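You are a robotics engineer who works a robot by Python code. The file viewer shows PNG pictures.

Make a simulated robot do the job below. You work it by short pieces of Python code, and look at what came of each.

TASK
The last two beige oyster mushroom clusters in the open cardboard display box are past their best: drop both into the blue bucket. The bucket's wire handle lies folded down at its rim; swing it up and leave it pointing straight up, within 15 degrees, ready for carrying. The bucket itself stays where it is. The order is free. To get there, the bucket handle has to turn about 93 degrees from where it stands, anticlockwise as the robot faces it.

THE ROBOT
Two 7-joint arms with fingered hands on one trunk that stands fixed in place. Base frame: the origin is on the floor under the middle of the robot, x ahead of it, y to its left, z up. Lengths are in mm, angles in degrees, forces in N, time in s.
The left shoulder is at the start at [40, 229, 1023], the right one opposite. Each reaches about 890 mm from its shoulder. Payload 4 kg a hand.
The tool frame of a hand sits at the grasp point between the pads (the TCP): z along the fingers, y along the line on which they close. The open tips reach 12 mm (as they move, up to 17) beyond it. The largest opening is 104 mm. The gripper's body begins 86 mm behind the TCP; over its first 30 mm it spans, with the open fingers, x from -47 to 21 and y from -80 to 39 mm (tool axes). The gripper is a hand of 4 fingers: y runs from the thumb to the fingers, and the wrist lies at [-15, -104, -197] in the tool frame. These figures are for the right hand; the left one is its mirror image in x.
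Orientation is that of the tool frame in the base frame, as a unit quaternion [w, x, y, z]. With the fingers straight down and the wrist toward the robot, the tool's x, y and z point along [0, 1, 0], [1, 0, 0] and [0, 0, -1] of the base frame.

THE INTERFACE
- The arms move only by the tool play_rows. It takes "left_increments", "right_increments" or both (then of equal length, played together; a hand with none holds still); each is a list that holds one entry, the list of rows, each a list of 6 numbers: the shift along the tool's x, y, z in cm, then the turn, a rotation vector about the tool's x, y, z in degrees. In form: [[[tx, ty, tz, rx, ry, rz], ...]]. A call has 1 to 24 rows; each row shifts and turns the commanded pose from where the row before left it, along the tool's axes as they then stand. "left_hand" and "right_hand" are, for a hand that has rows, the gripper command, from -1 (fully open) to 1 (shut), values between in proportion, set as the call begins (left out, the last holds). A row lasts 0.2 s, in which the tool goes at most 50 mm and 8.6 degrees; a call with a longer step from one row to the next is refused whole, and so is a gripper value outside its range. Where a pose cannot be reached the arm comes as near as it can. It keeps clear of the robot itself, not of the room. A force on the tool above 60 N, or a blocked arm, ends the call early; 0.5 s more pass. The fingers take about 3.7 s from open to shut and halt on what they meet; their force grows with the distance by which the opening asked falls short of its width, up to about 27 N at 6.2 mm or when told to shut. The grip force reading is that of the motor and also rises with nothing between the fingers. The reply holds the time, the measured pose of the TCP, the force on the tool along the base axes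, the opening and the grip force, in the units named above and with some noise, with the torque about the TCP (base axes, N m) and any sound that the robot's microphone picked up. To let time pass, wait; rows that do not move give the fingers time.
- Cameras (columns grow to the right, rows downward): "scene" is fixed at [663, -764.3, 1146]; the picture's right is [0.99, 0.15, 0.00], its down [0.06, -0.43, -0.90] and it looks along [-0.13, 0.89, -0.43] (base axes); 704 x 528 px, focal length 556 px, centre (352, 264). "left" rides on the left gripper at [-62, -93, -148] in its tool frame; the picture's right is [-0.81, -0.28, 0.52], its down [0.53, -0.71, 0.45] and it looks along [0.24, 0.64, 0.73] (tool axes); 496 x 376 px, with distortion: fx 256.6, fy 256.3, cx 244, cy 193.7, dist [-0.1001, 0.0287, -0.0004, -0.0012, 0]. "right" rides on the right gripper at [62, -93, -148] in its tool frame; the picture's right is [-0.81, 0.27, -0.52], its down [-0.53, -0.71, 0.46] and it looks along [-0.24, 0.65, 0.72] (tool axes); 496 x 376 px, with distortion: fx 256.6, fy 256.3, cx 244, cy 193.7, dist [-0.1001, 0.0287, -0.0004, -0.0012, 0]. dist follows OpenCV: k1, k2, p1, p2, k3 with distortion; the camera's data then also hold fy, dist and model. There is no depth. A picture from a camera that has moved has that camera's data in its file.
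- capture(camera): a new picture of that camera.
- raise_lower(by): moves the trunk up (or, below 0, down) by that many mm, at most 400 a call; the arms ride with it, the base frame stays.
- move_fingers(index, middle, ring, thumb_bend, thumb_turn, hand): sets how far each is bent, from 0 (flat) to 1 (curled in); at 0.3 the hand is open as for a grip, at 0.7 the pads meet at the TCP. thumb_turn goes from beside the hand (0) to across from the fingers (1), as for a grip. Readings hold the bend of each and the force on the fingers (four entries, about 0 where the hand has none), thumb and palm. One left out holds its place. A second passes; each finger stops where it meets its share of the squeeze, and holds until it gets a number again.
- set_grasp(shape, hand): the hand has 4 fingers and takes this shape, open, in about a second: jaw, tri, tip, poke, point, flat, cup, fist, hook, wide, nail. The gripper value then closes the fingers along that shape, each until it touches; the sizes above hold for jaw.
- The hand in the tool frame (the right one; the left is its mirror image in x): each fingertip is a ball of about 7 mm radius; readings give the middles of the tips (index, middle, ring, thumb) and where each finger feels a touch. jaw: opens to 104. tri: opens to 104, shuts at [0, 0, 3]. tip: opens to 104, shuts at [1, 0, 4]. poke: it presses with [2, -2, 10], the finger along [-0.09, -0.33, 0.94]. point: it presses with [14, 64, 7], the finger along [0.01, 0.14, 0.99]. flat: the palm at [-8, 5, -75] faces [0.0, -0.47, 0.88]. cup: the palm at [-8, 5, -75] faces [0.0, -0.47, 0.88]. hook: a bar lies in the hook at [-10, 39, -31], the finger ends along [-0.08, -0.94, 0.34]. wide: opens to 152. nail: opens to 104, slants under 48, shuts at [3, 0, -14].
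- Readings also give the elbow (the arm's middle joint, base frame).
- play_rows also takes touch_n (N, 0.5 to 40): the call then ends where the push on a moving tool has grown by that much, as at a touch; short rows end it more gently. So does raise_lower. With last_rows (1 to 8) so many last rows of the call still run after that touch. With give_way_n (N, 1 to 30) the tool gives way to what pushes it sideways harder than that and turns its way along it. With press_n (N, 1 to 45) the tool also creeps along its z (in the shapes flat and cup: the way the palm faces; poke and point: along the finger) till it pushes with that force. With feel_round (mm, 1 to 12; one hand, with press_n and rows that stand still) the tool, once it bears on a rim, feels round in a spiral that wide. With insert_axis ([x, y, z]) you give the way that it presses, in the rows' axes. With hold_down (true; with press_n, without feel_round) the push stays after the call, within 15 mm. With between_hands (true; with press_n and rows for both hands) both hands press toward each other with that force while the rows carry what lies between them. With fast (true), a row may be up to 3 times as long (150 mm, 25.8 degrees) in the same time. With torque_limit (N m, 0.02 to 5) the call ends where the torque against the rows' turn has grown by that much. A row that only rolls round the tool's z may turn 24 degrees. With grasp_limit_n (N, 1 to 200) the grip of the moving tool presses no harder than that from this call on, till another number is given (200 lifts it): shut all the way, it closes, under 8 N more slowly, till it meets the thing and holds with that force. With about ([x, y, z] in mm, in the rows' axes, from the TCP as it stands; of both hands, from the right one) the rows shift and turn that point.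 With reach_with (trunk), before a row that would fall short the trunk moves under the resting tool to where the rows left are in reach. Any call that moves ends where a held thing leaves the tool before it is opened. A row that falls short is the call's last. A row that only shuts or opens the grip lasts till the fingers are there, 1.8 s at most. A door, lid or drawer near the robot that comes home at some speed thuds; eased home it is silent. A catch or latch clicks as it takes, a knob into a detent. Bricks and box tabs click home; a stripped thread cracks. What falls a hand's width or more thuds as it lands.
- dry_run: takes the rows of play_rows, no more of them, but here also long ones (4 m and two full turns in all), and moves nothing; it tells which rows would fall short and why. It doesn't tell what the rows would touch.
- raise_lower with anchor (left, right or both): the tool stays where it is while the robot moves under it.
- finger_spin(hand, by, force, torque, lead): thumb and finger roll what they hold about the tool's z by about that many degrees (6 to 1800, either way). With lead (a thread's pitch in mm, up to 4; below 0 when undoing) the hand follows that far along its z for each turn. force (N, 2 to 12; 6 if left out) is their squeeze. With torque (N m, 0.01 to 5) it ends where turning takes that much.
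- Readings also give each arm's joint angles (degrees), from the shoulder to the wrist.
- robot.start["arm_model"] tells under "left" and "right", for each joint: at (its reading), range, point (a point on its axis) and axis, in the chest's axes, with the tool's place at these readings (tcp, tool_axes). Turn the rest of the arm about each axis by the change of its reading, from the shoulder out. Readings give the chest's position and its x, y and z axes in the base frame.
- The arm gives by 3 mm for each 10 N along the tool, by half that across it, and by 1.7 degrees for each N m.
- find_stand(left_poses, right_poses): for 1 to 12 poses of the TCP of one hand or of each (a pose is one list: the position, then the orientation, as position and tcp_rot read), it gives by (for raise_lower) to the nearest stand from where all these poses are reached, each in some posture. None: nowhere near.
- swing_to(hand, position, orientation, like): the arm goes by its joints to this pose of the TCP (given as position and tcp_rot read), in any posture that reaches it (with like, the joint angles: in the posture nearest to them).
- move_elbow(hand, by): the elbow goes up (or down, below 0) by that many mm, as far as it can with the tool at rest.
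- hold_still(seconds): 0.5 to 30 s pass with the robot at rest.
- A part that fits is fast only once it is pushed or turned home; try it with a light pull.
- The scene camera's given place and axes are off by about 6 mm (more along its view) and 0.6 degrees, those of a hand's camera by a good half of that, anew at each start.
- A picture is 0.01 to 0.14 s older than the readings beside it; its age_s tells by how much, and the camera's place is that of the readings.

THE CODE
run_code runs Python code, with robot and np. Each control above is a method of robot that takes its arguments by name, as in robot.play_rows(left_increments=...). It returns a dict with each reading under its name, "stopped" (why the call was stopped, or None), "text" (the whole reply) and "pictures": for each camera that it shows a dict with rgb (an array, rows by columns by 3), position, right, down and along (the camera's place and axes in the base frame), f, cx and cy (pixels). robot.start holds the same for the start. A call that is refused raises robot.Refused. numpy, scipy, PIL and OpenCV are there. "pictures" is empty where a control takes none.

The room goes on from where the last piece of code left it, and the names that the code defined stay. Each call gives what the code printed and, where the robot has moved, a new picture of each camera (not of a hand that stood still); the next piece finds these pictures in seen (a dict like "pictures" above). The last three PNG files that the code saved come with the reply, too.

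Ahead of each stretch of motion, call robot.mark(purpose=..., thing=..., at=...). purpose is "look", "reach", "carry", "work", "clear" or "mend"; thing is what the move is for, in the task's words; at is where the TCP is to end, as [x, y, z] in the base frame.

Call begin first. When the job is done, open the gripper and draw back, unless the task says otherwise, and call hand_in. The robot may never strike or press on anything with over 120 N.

Request:
begin()

```text
The code runs in /workdir/runs/start0.
clock: 0.0
left_position: [607.0, 206.0, 1015.5]
left_tcp_rot: [0.0, 0.706, 0.708, 0.001]
left_contact_force: [-0.4, -0.1, -0.3]
left_wrist_torque: [0.01, 0.01, -0.02]
left_gripper_width: 103.4
left_grip_force: 0.0
left_shape: jaw
left_bend: [0.3, 0.3, 0.3, 0.3, 0.97]
left_finger forces: [0.1, 0.1, 0.0, 0.1, 0.1, 0.0]
left_fingertips: [[-6.2, 57.9, 3.6], [10.9, 59.5, 3.4], [27.8, 59.8, -0.5], [-0.1, -59.1, 2.0]]
left_joint angles: [92.3, 40.1, -59.2, 96.2, 64.2, -98.3, 46.9]
left_elbow: [316.5, 429.5, 1045.9]
right_position: [426.3, -263.9, 970.1]
right_tcp_rot: [0.001, 0.707, 0.707, -0.002]
right_contact_force: [-0.2, 0.3, -1.2]
right_wrist_torque: [-0.01, 0.0, 0.01]
right_gripper_width: 103.6
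right_grip_force: 0.0
right_shape: jaw
right_bend: [0.3, 0.3, 0.3, 0.3, 0.97]
right_finger forces: [0.0, 0.0, 0.0, 0.0, 0.0, 0.1]
right_fingertips: [[6.0, 57.4, 2.6], [-11.0, 59.4, 3.8], [-27.3, 58.1, 0.8], [-1.1, -58.1, 2.3]]
right_joint angles: [66.8, 57.5, -28.2, 135.0, 72.5, -113.0, 57.2]
right_elbow: [231.5, -510.0, 970.1]
trunk travel left (down, up): [-228.0, 279.0]
chest position: [13.6, 0.5, 1022.9]
chest axes: [[0.9999, 0.0, -0.0136], [0.0, 1.0, 0.0], [0.0136, 0.0, 0.9999]]
at 0 s; pictures: scene, right, left
```

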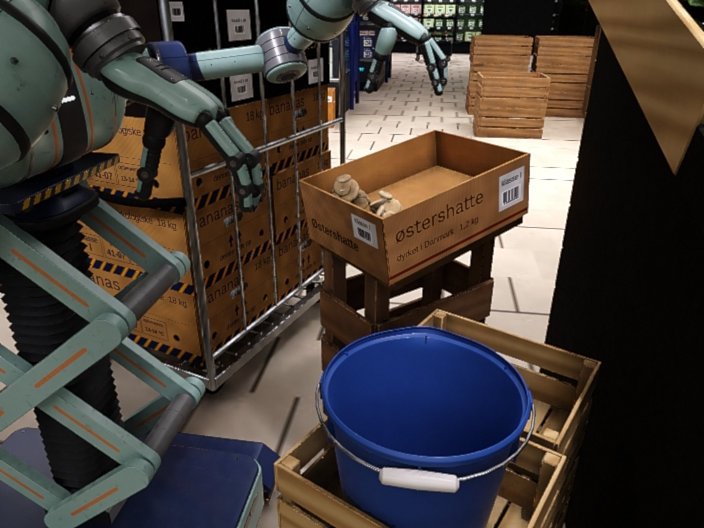

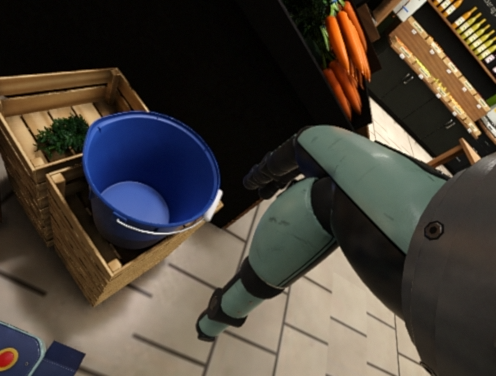

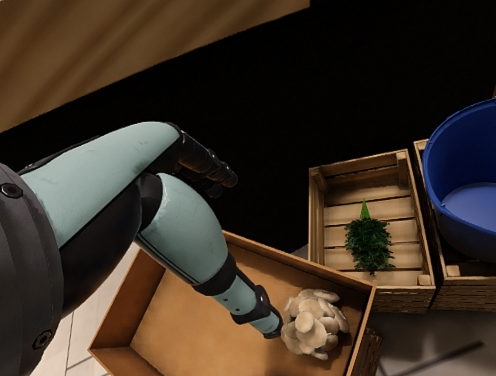

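```python
import cv2, json
from PIL import Image
S=robot.start
print(S.keys())
for k,p in S['pictures'].items():
    print(k,{a:(b if a!='rgb' else b.shape) for a,b in p.items()})
print(S['arm_model'])
def save(p,name,scale=2,crop=None):
    im=p['rgb'] if isinstance(p,dict) else p
    if crop: im=im[crop[1]:crop[3],crop[0]:crop[2]]
    im=cv2.resize(np.ascontiguousarray(im),None,fx=scale,fy=scale,interpolation=cv2.INTER_CUBIC)
    Image.fromarray(im.astype(np.uint8)).save(name)
P0=S['pictures']
save(P0['scene'],'s.png',2);save(P0['left'],'l.png',3);save(P0['right'],'r.png',3)
```

```text
dict_keys(['stopped', 'text', 'clock', 'left_position', 'left_tcp_rot', 'left_contact_force', 'left_wrist_torque', 'left_gripper_width', 'left_grip_force', 'left_shape', 'left_bend', 'left_finger forces', 'left_fingertips', 'left_joint angles', 'left_elbow', 'right_position', 'right_tcp_rot', 'right_contact_force', 'right_wrist_torque', 'right_gripper_width', 'right_grip_force', 'right_shape', 'right_bend', 'right_finger forces', 'right_fingertips', 'right_joint angles', 'right_elbow', 'trunk travel left (down, up)', 'chest position', 'chest axes', 'pictures', 'arm_model'])
scene {'position': array([ 663. , -764.3, 1146. ]), 'right': array([0.9893, 0.1457, 0.    ]), 'down': array([ 0.0632, -0.4291, -0.901 ]), 'along': array([-0.1313,  0.8914, -0.4337]), 'f': 555.6, 'cx': 352.0, 'cy': 264.0, 'age_s': 0.047, 'rgb': (528, 704, 3)}
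right {'position': array([ 333.6, -201.7, 1118. ]), 'right': array([ 0.276 , -0.8083,  0.52  ]), 'down': array([-0.7123, -0.5353, -0.454 ]), 'along': array([ 0.6453, -0.2451, -0.7236]), 'f': 256.6, 'cx': 244.0, 'cy': 193.7, 'fy': 256.3, 'dist': array([-0.1001,  0.0287, -0.0004, -0.0012,  0.    ]), 'model': 'radial', 'age_s': 0.034, 'rgb': (376, 496, 3)}
left {'position': array([ 514.1,  144. , 1163.7]), 'right': array([-0.2738, -0.8105, -0.5178]), 'down': array([-0.7149,  0.5317, -0.4542]), 'along': array([ 0.6434,  0.2458, -0.725 ]), 'f': 256.6, 'cx': 244.0, 'cy': 193.7, 'fy': 256.3, 'dist': array([-0.1001,  0.0287, -0.0004, -0.0012,  0.    ]), 'model': 'radial', 'age_s': 0.036, 'rgb': (376, 496, 3)}
{'left': {'at': [92.3, 40.12, -59.2, 96.25, 64.17, -98.35, 46.93], 'range': [[-66.0, 170.0], [-23.0, 147.0], [-147.0, 147.0], [2.0, 144.0], [-164.0, 164.0], [-115.0, 115.0], [-172.0, 172.0]], 'point': [[26.1, 157.9, 0.7], [26.1, 228.9, 0.7], [105.0, 295.5, 4.9], [305.1, 430.9, 31.3], [374.3, 375.3, 88.2], [468.5, 220.2, 202.6], [502.7, 220.2, 159.5]], 'axis': [[0.0, -1.0, 0.0], [-0.0537, 0.0, 0.9986], [-0.7636, -0.6444, -0.0411], [0.3756, -0.3915, -0.84], [-0.4391, 0.723, -0.5333], [-0.571, -0.6829, -0.4557], [-0.6226, -0.0017, 0.7825]], 'slides': [False, False, False, False, False, False, False], 'tcp': [578.1, 205.5, 8.1], 'tool_axes': [[-0.001, 1.0, 0.0014], [0.9997, 0.0009, 0.0263], [0.0263, 0.0014, -0.9997]]}, 'right': {'at': [66.77, 57.54, -28.19, 135.02, 72.53, -112.95, 57.23], 'range': [[-66.0, 170.0], [-23.0, 147.0], [-147.0, 147.0], [2.0, 144.0], [-164.0, 164.0], [-115.0, 115.0], [-172.0, 172.0]], 'point': [[26.1, -157.9, 0.7], [26.1, -228.9, 0.7], [77.4, -316.1, -20.5], [218.4, -511.9, -49.8], [259.2, -446.2, 22.0], [290.8, -279.7, 153.5], [325.0, -279.9, 110.5]],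 'axis': [[0.0, -1.0, 0.0], [-0.382, 0.0, -0.9242], [0.496, -0.8438, -0.205], [-0.5069, -0.4731, 0.7206], [0.1475, 0.776, 0.6132], [0.6579, -0.5399, 0.525], [0.6225, -0.0024, -0.7826]], 'slides': [False, False, False, False, False, False, False], 'tcp': [400.4, -265.3, -41.0], 'tool_axes': [[0.0002, 1.0, -0.0029], [0.9997, -0.0002, 0.0262], [0.0262, -0.0029, -0.9997]]}}
at 0 s; pictures: s.png, l.png, r.png
```

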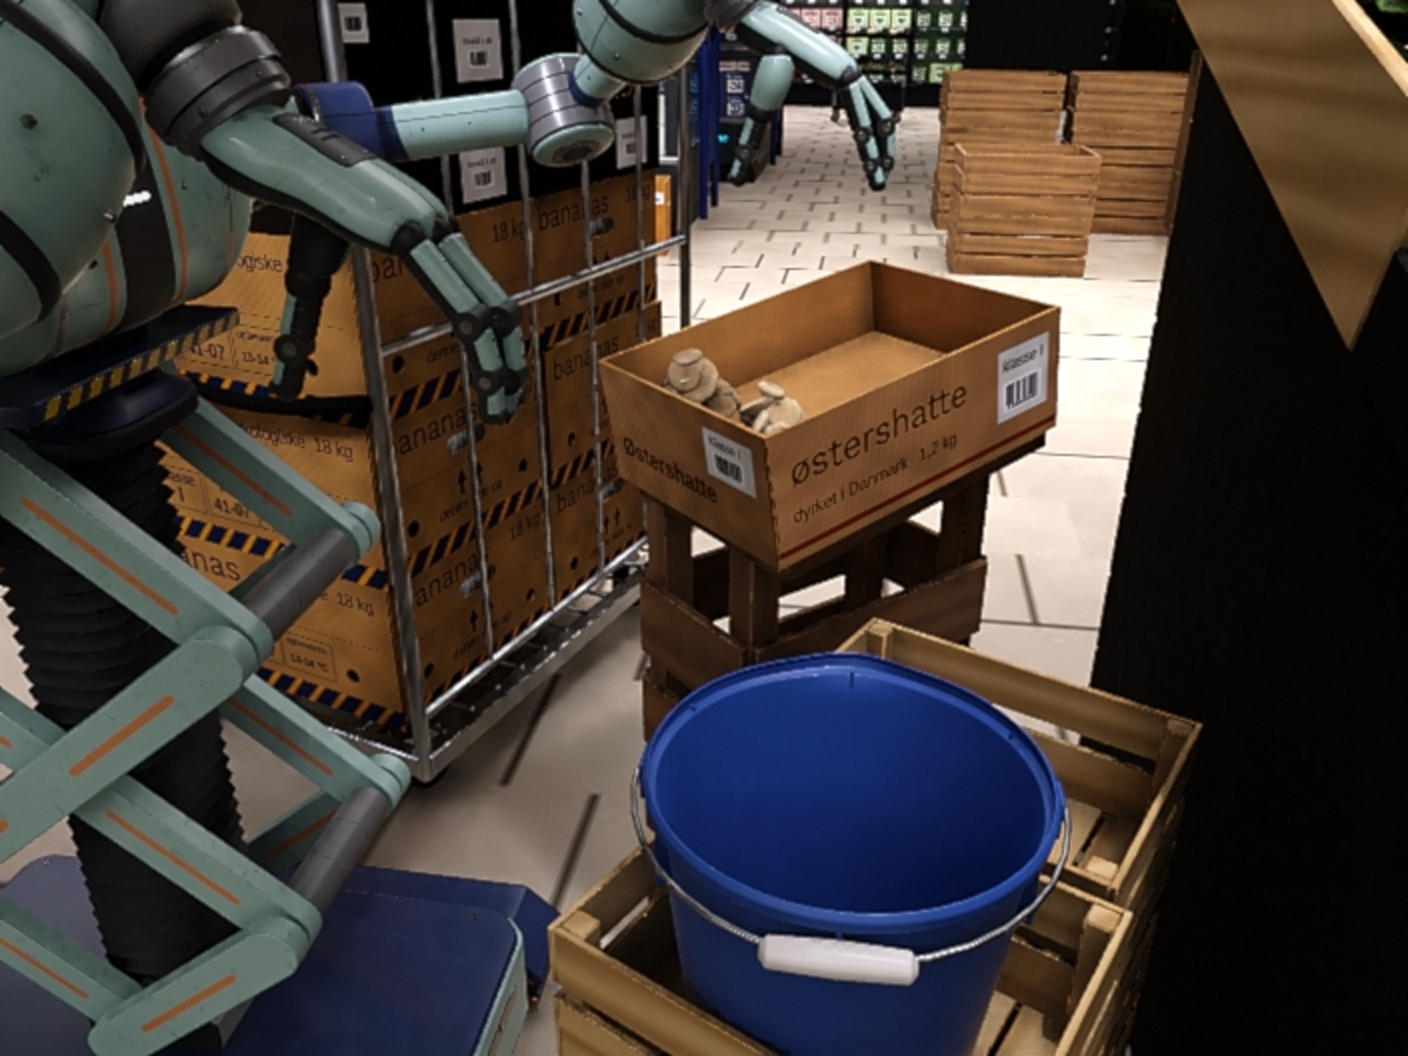

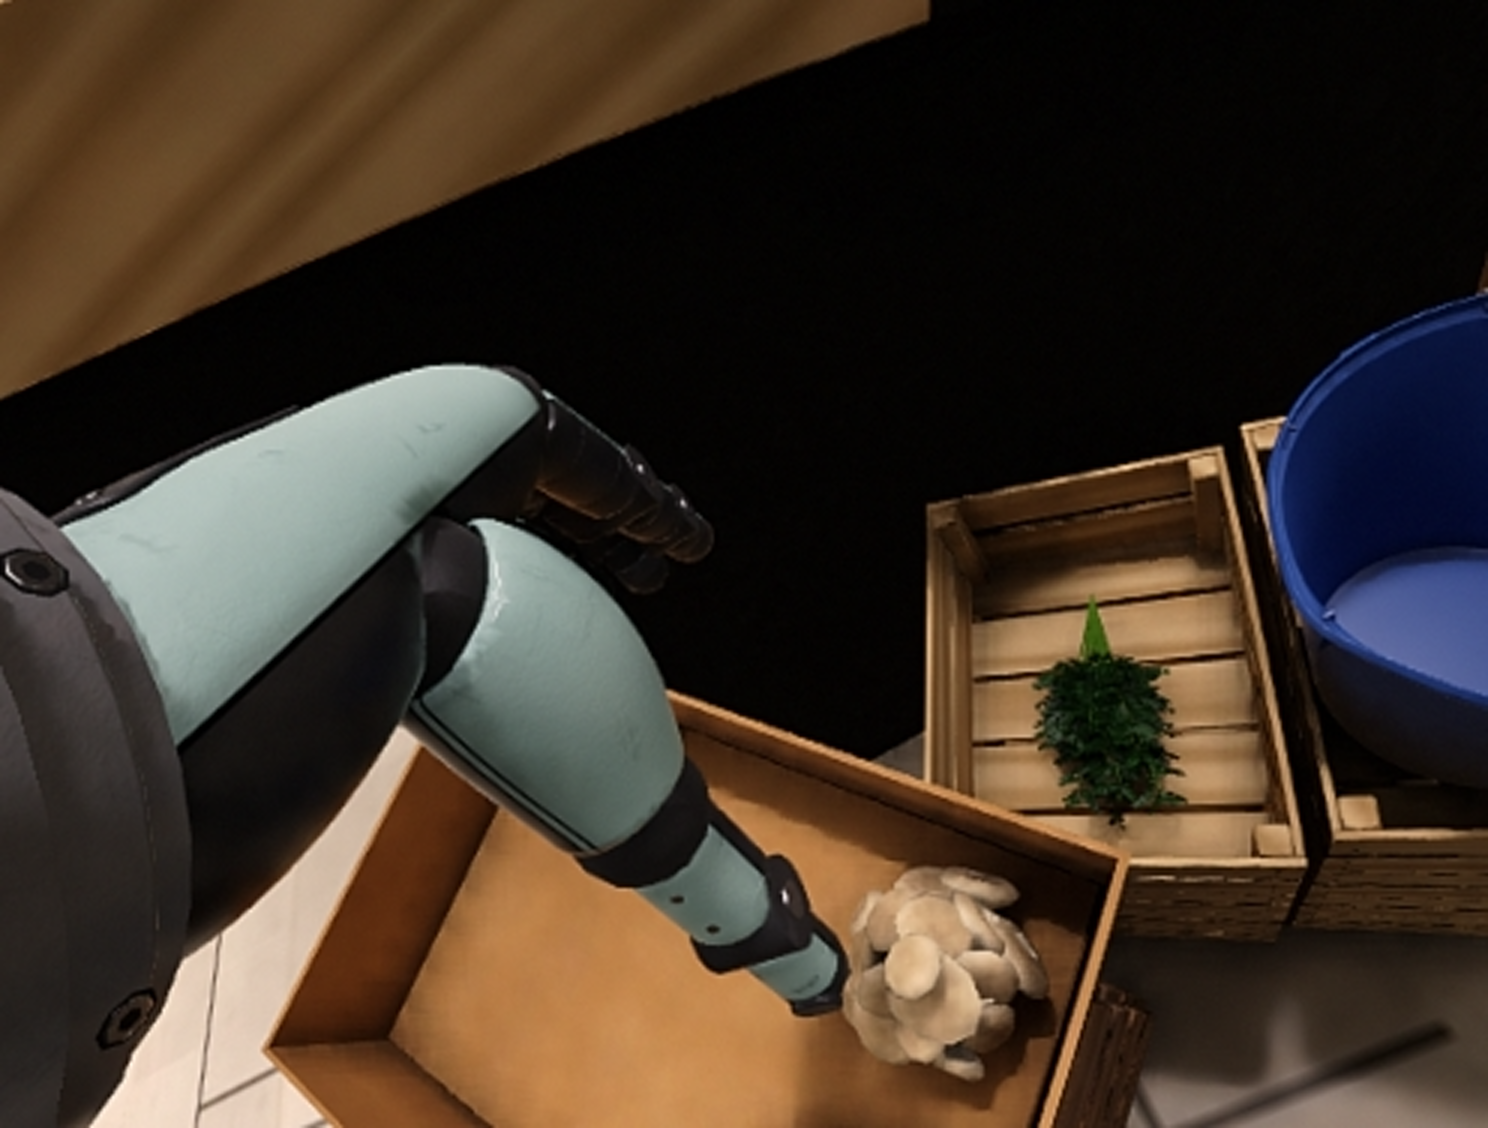

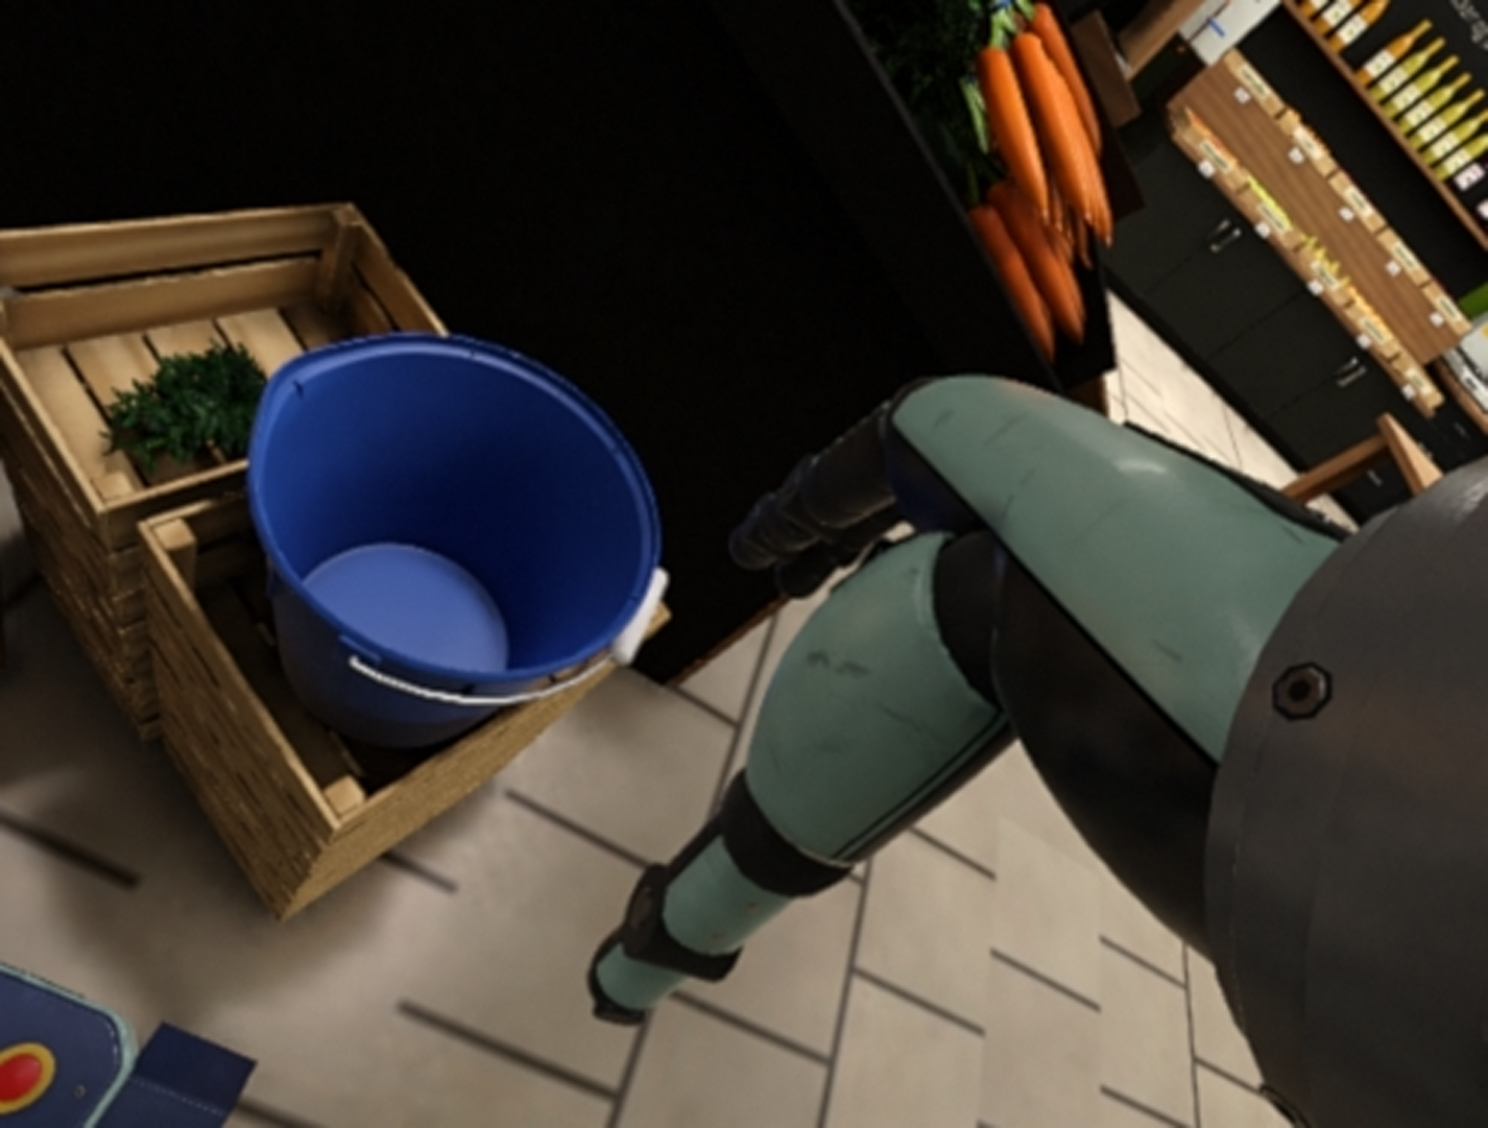

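```python
from scipy.spatial.transform import Rotation as Rot
from scipy.optimize import least_squares
def Kd(p):
    return np.array([[p['f'],0,p['cx']],[0,p.get('fy',p['f']),p['cy']],[0,0,1.]]), np.array(p.get('dist',np.zeros(5)),float)
def camR(p):
    M=np.array([p['right'],p['down'],p['along']],float)
    U,s,Vt=np.linalg.svd(M); return U@Vt
def ray(p,u,v):
    K,d=Kd(p)
    xy=cv2.undistortPointsIter(np.array([[[u,v]]],float),K,d,None,None,(3,50,1e-9))[0,0]
    r=camR(p).T@np.array([xy[0],xy[1],1]); return np.array(p['position'],float), r/np.linalg.norm(r)
def proj(p,X):
    K,d=Kd(p); X=np.atleast_2d(np.array(X,float))
    Y=(X-p['position'])@camR(p).T
    return cv2.projectPoints(Y,np.zeros(3),np.zeros(3),K,d)[0][:,0]
def tri(*obs):
    A=np.zeros((3,3));b=np.zeros(3);rs=[]
    for p,u,v in obs:
        o,r=ray(p,u,v);M=np.eye(3)-np.outer(r,r);A+=M;b+=M@o;rs.append((o,M))
    X=np.linalg.solve(A,b)
    return X.round(1),[round(float(np.linalg.norm(M@(X-o))),1) for o,M in rs]
def onz(p,u,v,z):
    o,r=ray(p,u,v);return (o+r*(z-o[2])/r[2]).round(1)
s,l,r=P0['scene'],P0['left'],P0['right']
print('corner near',tri((s,768/2,436/2),(l,1124/3,860/3)))
print('corner far',tri((s,870/2,262/2),(l,266/3,1047/3)))
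print('floor far',tri((s,873/2,332/2),(l,389/3,1037/3)))
print('mush top',tri((s,770/2,389/2),(l,912/3,965/3)))
print('grip L',tri((s,762/2,952/2),(r,620/3,657/3)))
print('grip R',tri((s,917/2,967/2),(r,661/3,575/3)))
print('spout',tri((s,852/2,678/2),(r,298/3,386/3),(l,1290/3,430/3)))
print('spout',tri((s,852/2,678/2),(r,298/3,386/3)))
print('crate',tri((s,1201/2,724/2),(r,352/3,204/3),(l,1222/3,448/3)))
print('crate',tri((s,551/2,928/2),(r,335/3,830/3)))
save(s,'a.png',8,(290,120,450,260));save(s,'b.png',5,(300,310,560,528));save(l,'c.png',8,(250,260,400,376))
```

```text
corner near (array([585.6, 149.2, 795.3]), [0.3, 0.3])
corner far (array([670.8, 648.5, 847.7]), [7.6, 7.6])
floor far (array([679.7, 645.9, 757.9]), [6.3, 6.3])
mush top (array([580.3, 250.4, 805.3]), [2.9, 2.9])
grip L (array([ 627.5, -300.3,  654.8]), [0.6, 0.6])
grip R (array([ 712.8, -301. ,  655.7]), [2.4, 2.4])
spout (array([692.5, -46.5, 704.2]), [30.8, 47.5, 71.7])
spout (array([671.4, -17. , 660.1]), [0.8, 0.8])
crate (array([860.5, -13.8, 664.7]), [72.6, 75.6, 61.0])
crate (array([ 465.8, -196.7,  543.4]), [3.4, 3.4])
at 0 s; pictures: a.png, b.png, c.png
```

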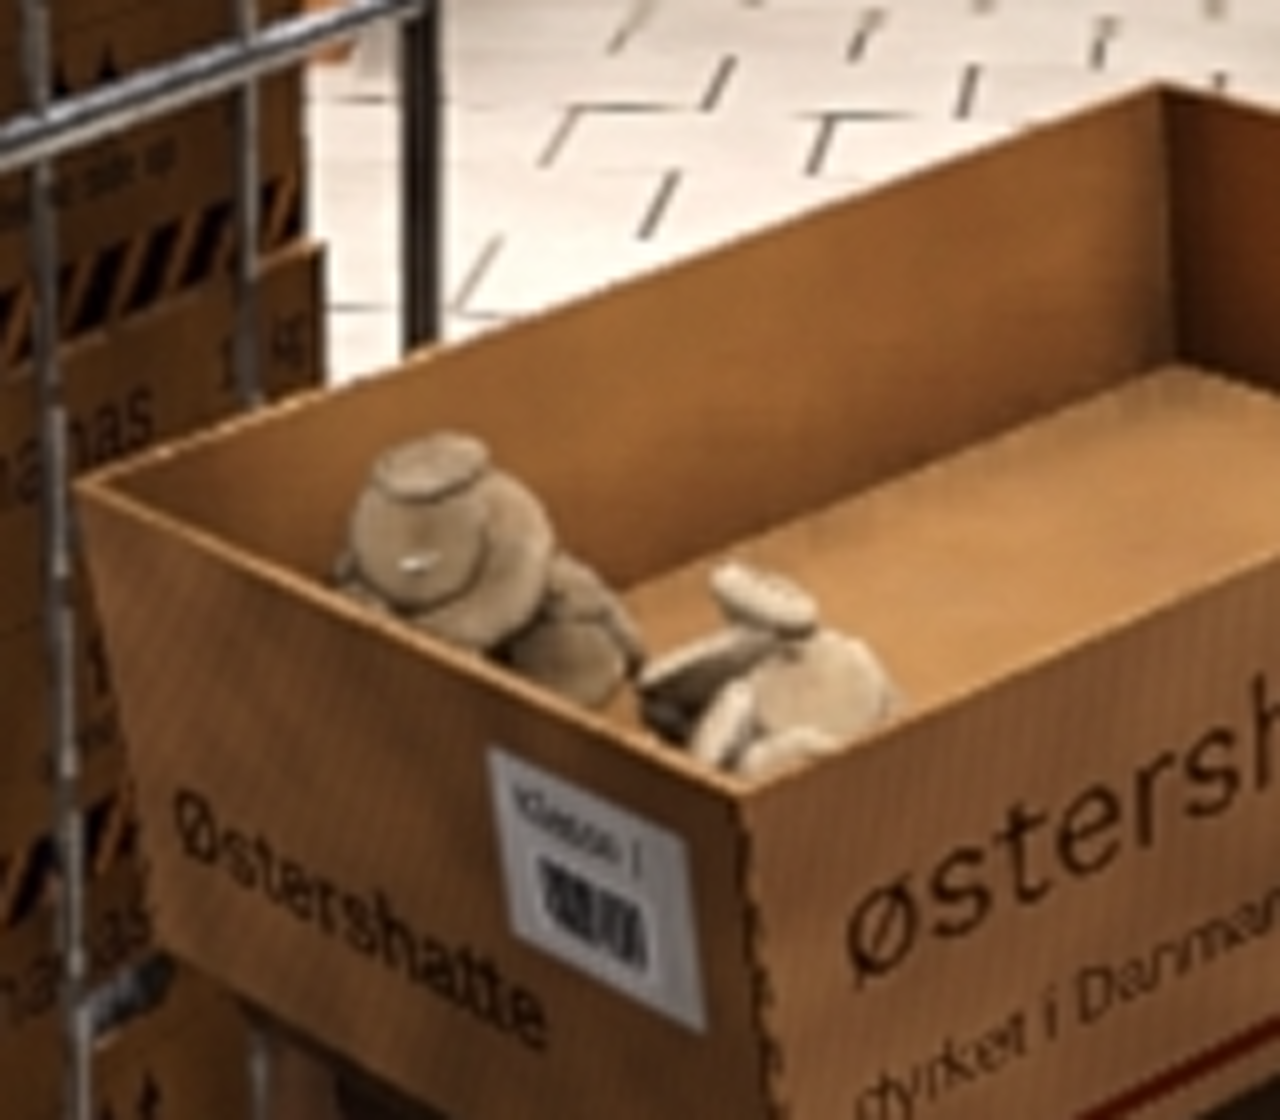

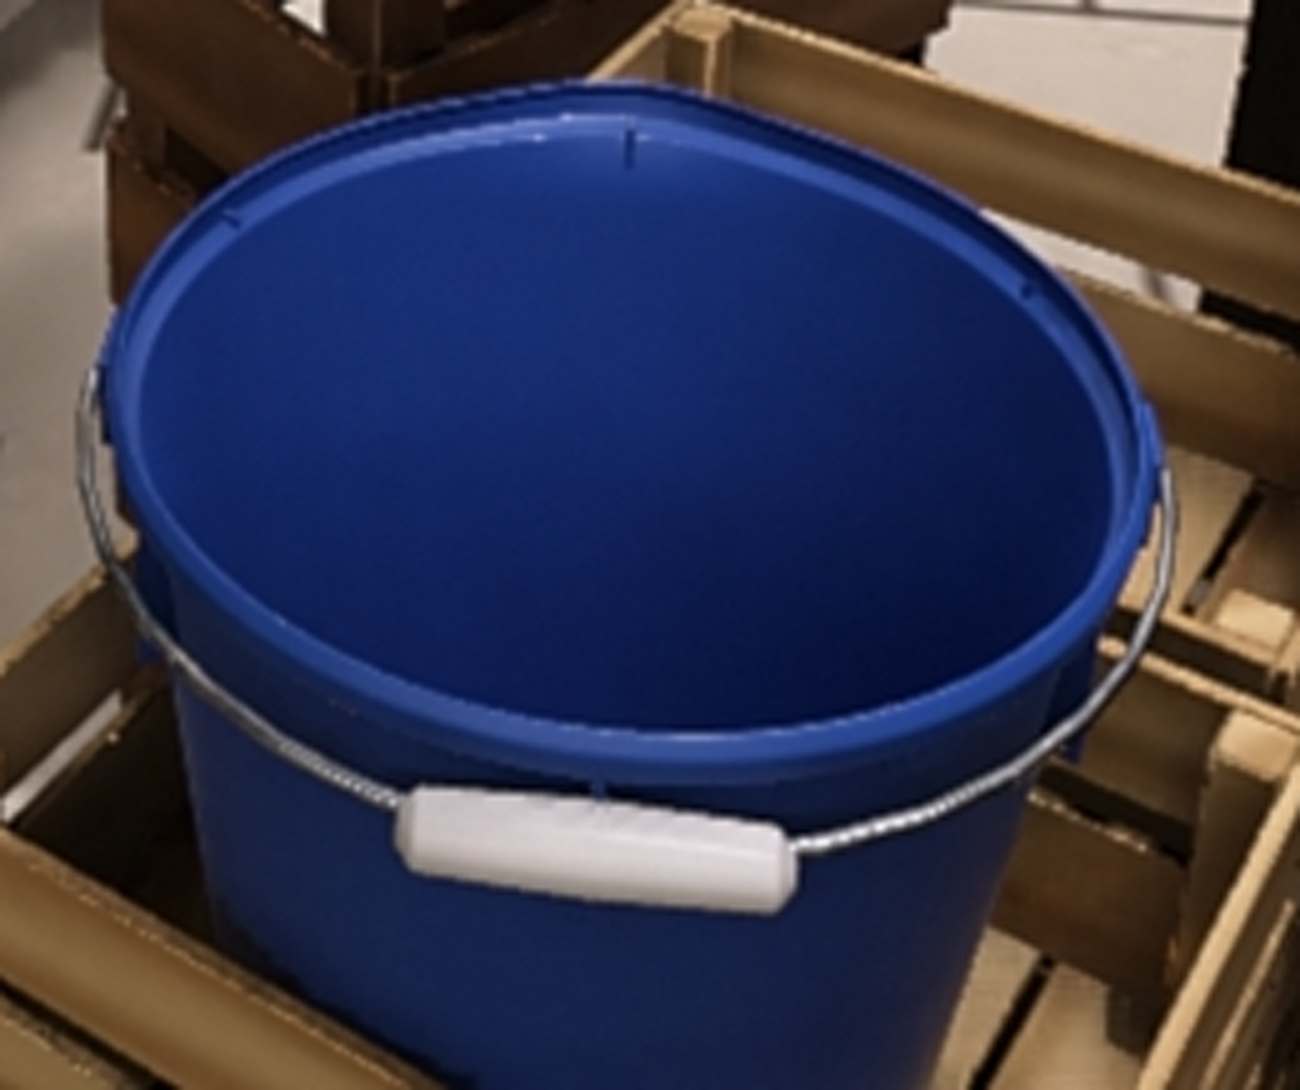

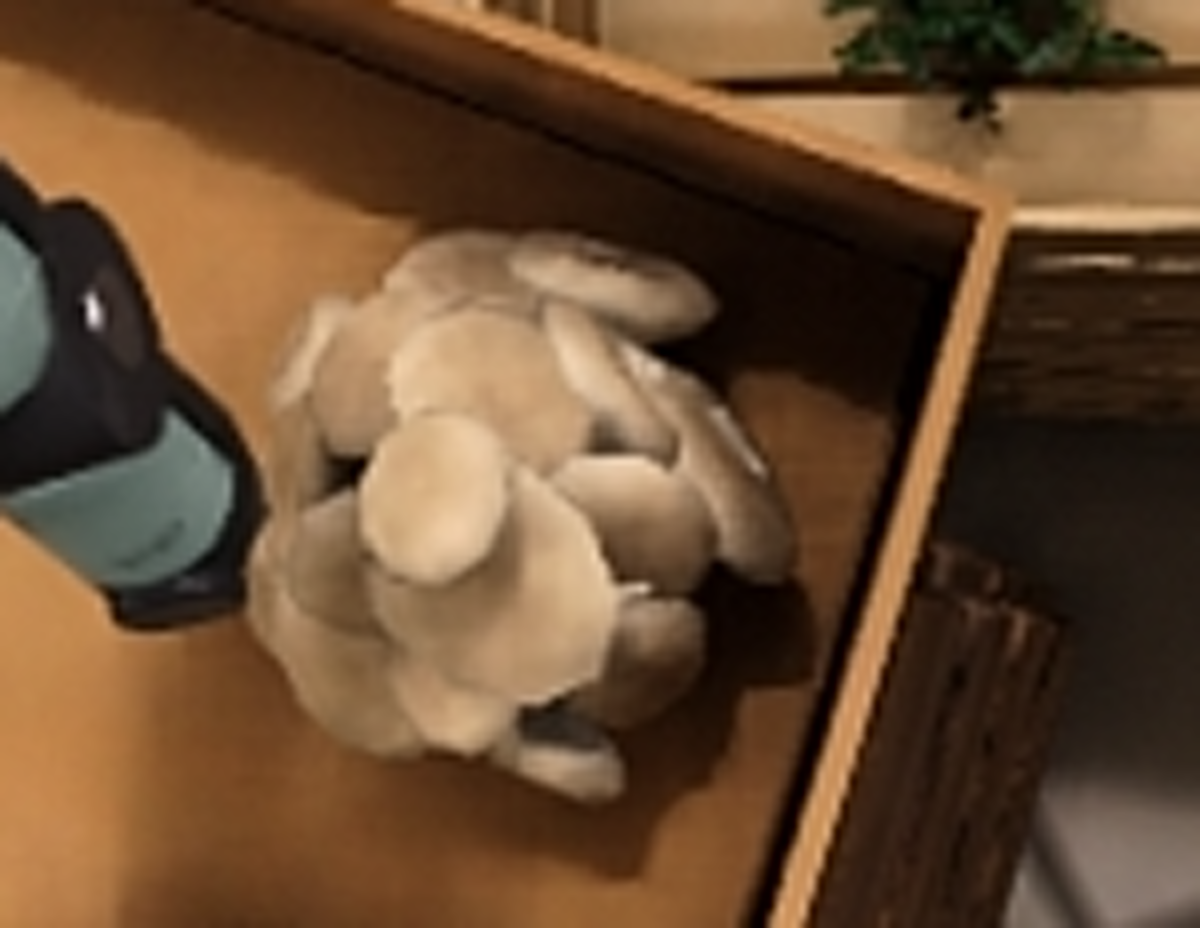

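```python
def boxpts(q):
    R=Rot.from_rotvec(q[3:6]).as_matrix();L,W,H=q[6:9]
    f=lambda a,b,c:q[:3]+R@np.array([a,b,c])
    return dict(A=f(0,0,0),B=f(L,0,0),C=f(L,W,0),D=f(0,W,0),A_=f(0,0,-H),B_=f(L,0,-H),D_=f(0,W,-H),Ci=f(L-4,W-4,-H+4),Ai=f(4,4,-H+4))
obs=[(s,'A',383,219),(s,'B',530,154),(s,'C',435,130.5),(s,'D',299,180.5),(s,'A_',389.5,286.5),(s,'B_',527.5,212),(s,'D_',309,236),(s,'Ci',436.5,165.5),
     (l,'A',376.5,284),(l,'C',88,349),(l,'Ci',129.5,345.5),(l,'Ai',366,295)]
def res(q):
    b=boxpts(q);return np.concatenate([proj(p,b[k])[0]-[u,v] for p,k,u,v in obs])
o=least_squares(res,[585,149,795,0,0,0.9,400,250,110]);print(o.x.round(2),o.fun.round(1))
B=boxpts(o.x);print({k:v.round() for k,v in B.items()});print(Rot.from_rotvec(o.x[3:6]).as_matrix().round(3))
def res2(q):
    q=np.r_[q[:3],0,0,q[3:]];return res(q)
o2=least_squares(res2,[585,149,795,0.9,400,250,110]);print(o2.x.round(2),o2.fun.round(1))
save(s,'a.png',5,(280,110,550,340))
```

```text
[ 5.8968e+02  1.4765e+02  7.8281e+02  1.1000e-01 -1.4000e-01  8.0000e-01
  4.1138e+02  2.8202e+02  1.2790e+02] [ 3.2  6.1  3.3 -1.7  2.3 -6.3 -0.2 -0.2  1.2 -2.7  1.3 -6.  -1.5 -3.7
  1.5  6.  -1.2  1.1  0.3  1.3  8.5  3.2  1.8  3.8]
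{'A': array([590., 148., 783.]), 'B': array([873., 439., 850.]), 'C': array([669., 633., 863.]), 'D': array([386., 343., 796.]), 'A_': array([600., 167., 657.]), 'B_': array([883., 458., 724.]), 'D_': array([396., 362., 670.]), 'Ci': array([679., 646., 740.]), 'Ai': array([599., 172., 662.])}
[[ 0.688 -0.721 -0.079]
 [ 0.707  0.691 -0.149]
 [ 0.163  0.046  0.986]]
[594.07 151.93 804.92   0.96 530.56 245.05 120.75] [  6.3  -6.5   1.9   1.6  11.    8.8  -3.1   3.   -2.1 -12.4  -2.5  -8.3
 -10.6   2.5   6.8  16.9  -8.3  -3.6   0.2   3.2   4.6   6.4   9.6   1.3]
at 0 s; pictures: a.png
```

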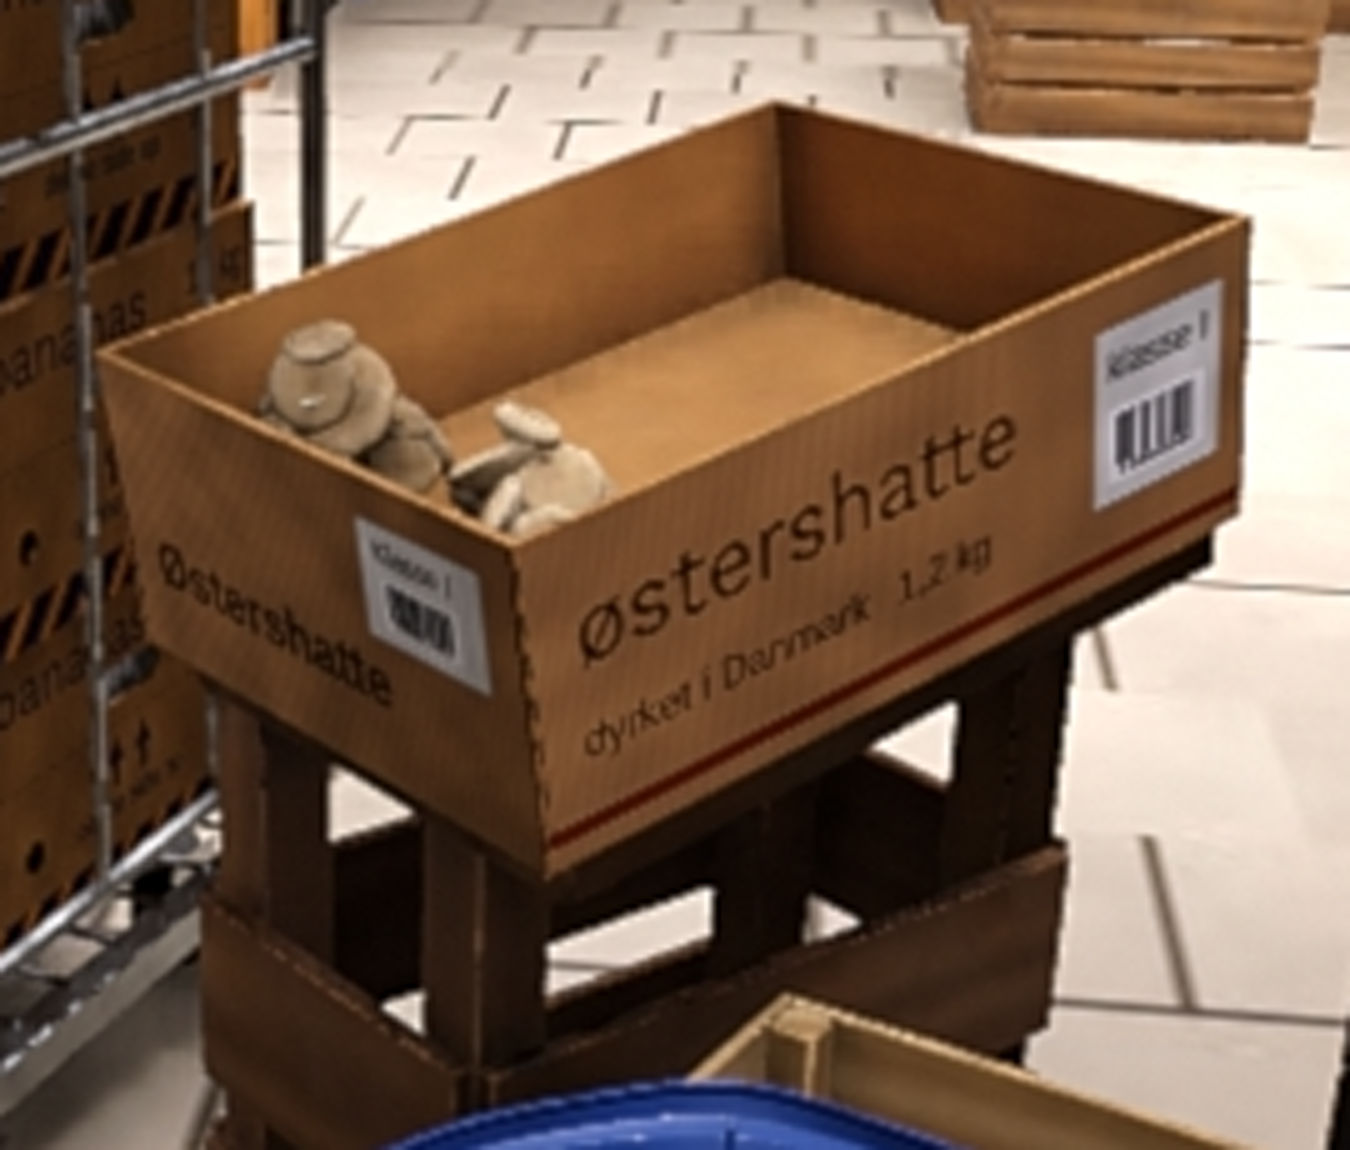

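```python
def boxR(q): return Rot.from_euler('ZY',[q[3],-q[4]],degrees=True).as_matrix()
def boxpts(q):
    R=boxR(q);L,W,H,H2=q[5:9]
    f=lambda a,b,c:q[:3]+R@np.array([a,b,c])
    return dict(A=f(0,0,H),B=f(L,0,H2),C=f(L,W,H2),D=f(0,W,H),A_=f(0,0,0),B_=f(L,0,0),D_=f(0,W,0),Ci=f(L-4,W-4,4),Ai=f(4,4,4))
sc=lambda x,y:(280+x/5-.4,110+y/5-.4)
obs=[(s,'A',*sc(514,548)),(s,'B',*sc(1250,215)),(s,'C',*sc(778,100)),(s,'D',*sc(97,354)),(s,'A_',*sc(547,882)),(s,'B_',*sc(1238,513)),(s,'D_',*sc(146,635)),(s,'Ci',*sc(787,278)),
     (l,'A',250+1018/8-.44,260+190/8-.44),(l,'C',264/3-.33,1048/3-.33),(l,'Ci',389/3-.33,1037/3-.33),(l,'Ai',250+930/8-.44,260+283/8-.44)]
o=least_squares(res,[585,149,665,45,10,400,250,130,100]);print(o.x.round(2),o.fun.round(1))
BQ=o.x;B=boxpts(o.x);print({k:v.round() for k,v in B.items()});print(boxR(o.x).round(3))
save(r,'b.png',7,(70,100,235,260))
im=np.clip((s['rgb']/255.)**0.4*255,0,255);save(im,'a.png',2)
im=np.clip((np.hstack([l['rgb'],r['rgb']])/255.)**0.4*255,0,255);save(im,'c.png',2)
```

```text
[603.86 166.37 656.23  44.87  11.17 409.71 291.42 139.75 119.61] [  1.1   0.2   4.   -1.3   0.7  -2.   -2.2  -0.6   3.8  -1.8   5.5 -10.
   0.8  -0.5   2.3   6.3  -0.    3.8   3.3   4.1   7.8   2.4   1.    1.7]
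{'A': array([585., 147., 793.]), 'B': array([872., 434., 853.]), 'C': array([667., 640., 853.]), 'D': array([379., 354., 793.]), 'A_': array([604., 166., 656.]), 'B_': array([889., 450., 736.]), 'D_': array([398., 373., 656.]), 'Ci': array([683., 650., 739.]), 'Ai': array([603., 171., 661.])}
[[ 0.695 -0.706 -0.137]
 [ 0.692  0.709 -0.137]
 [ 0.194  0.     0.981]]
at 0 s; pictures: b.png, a.png, c.png
```

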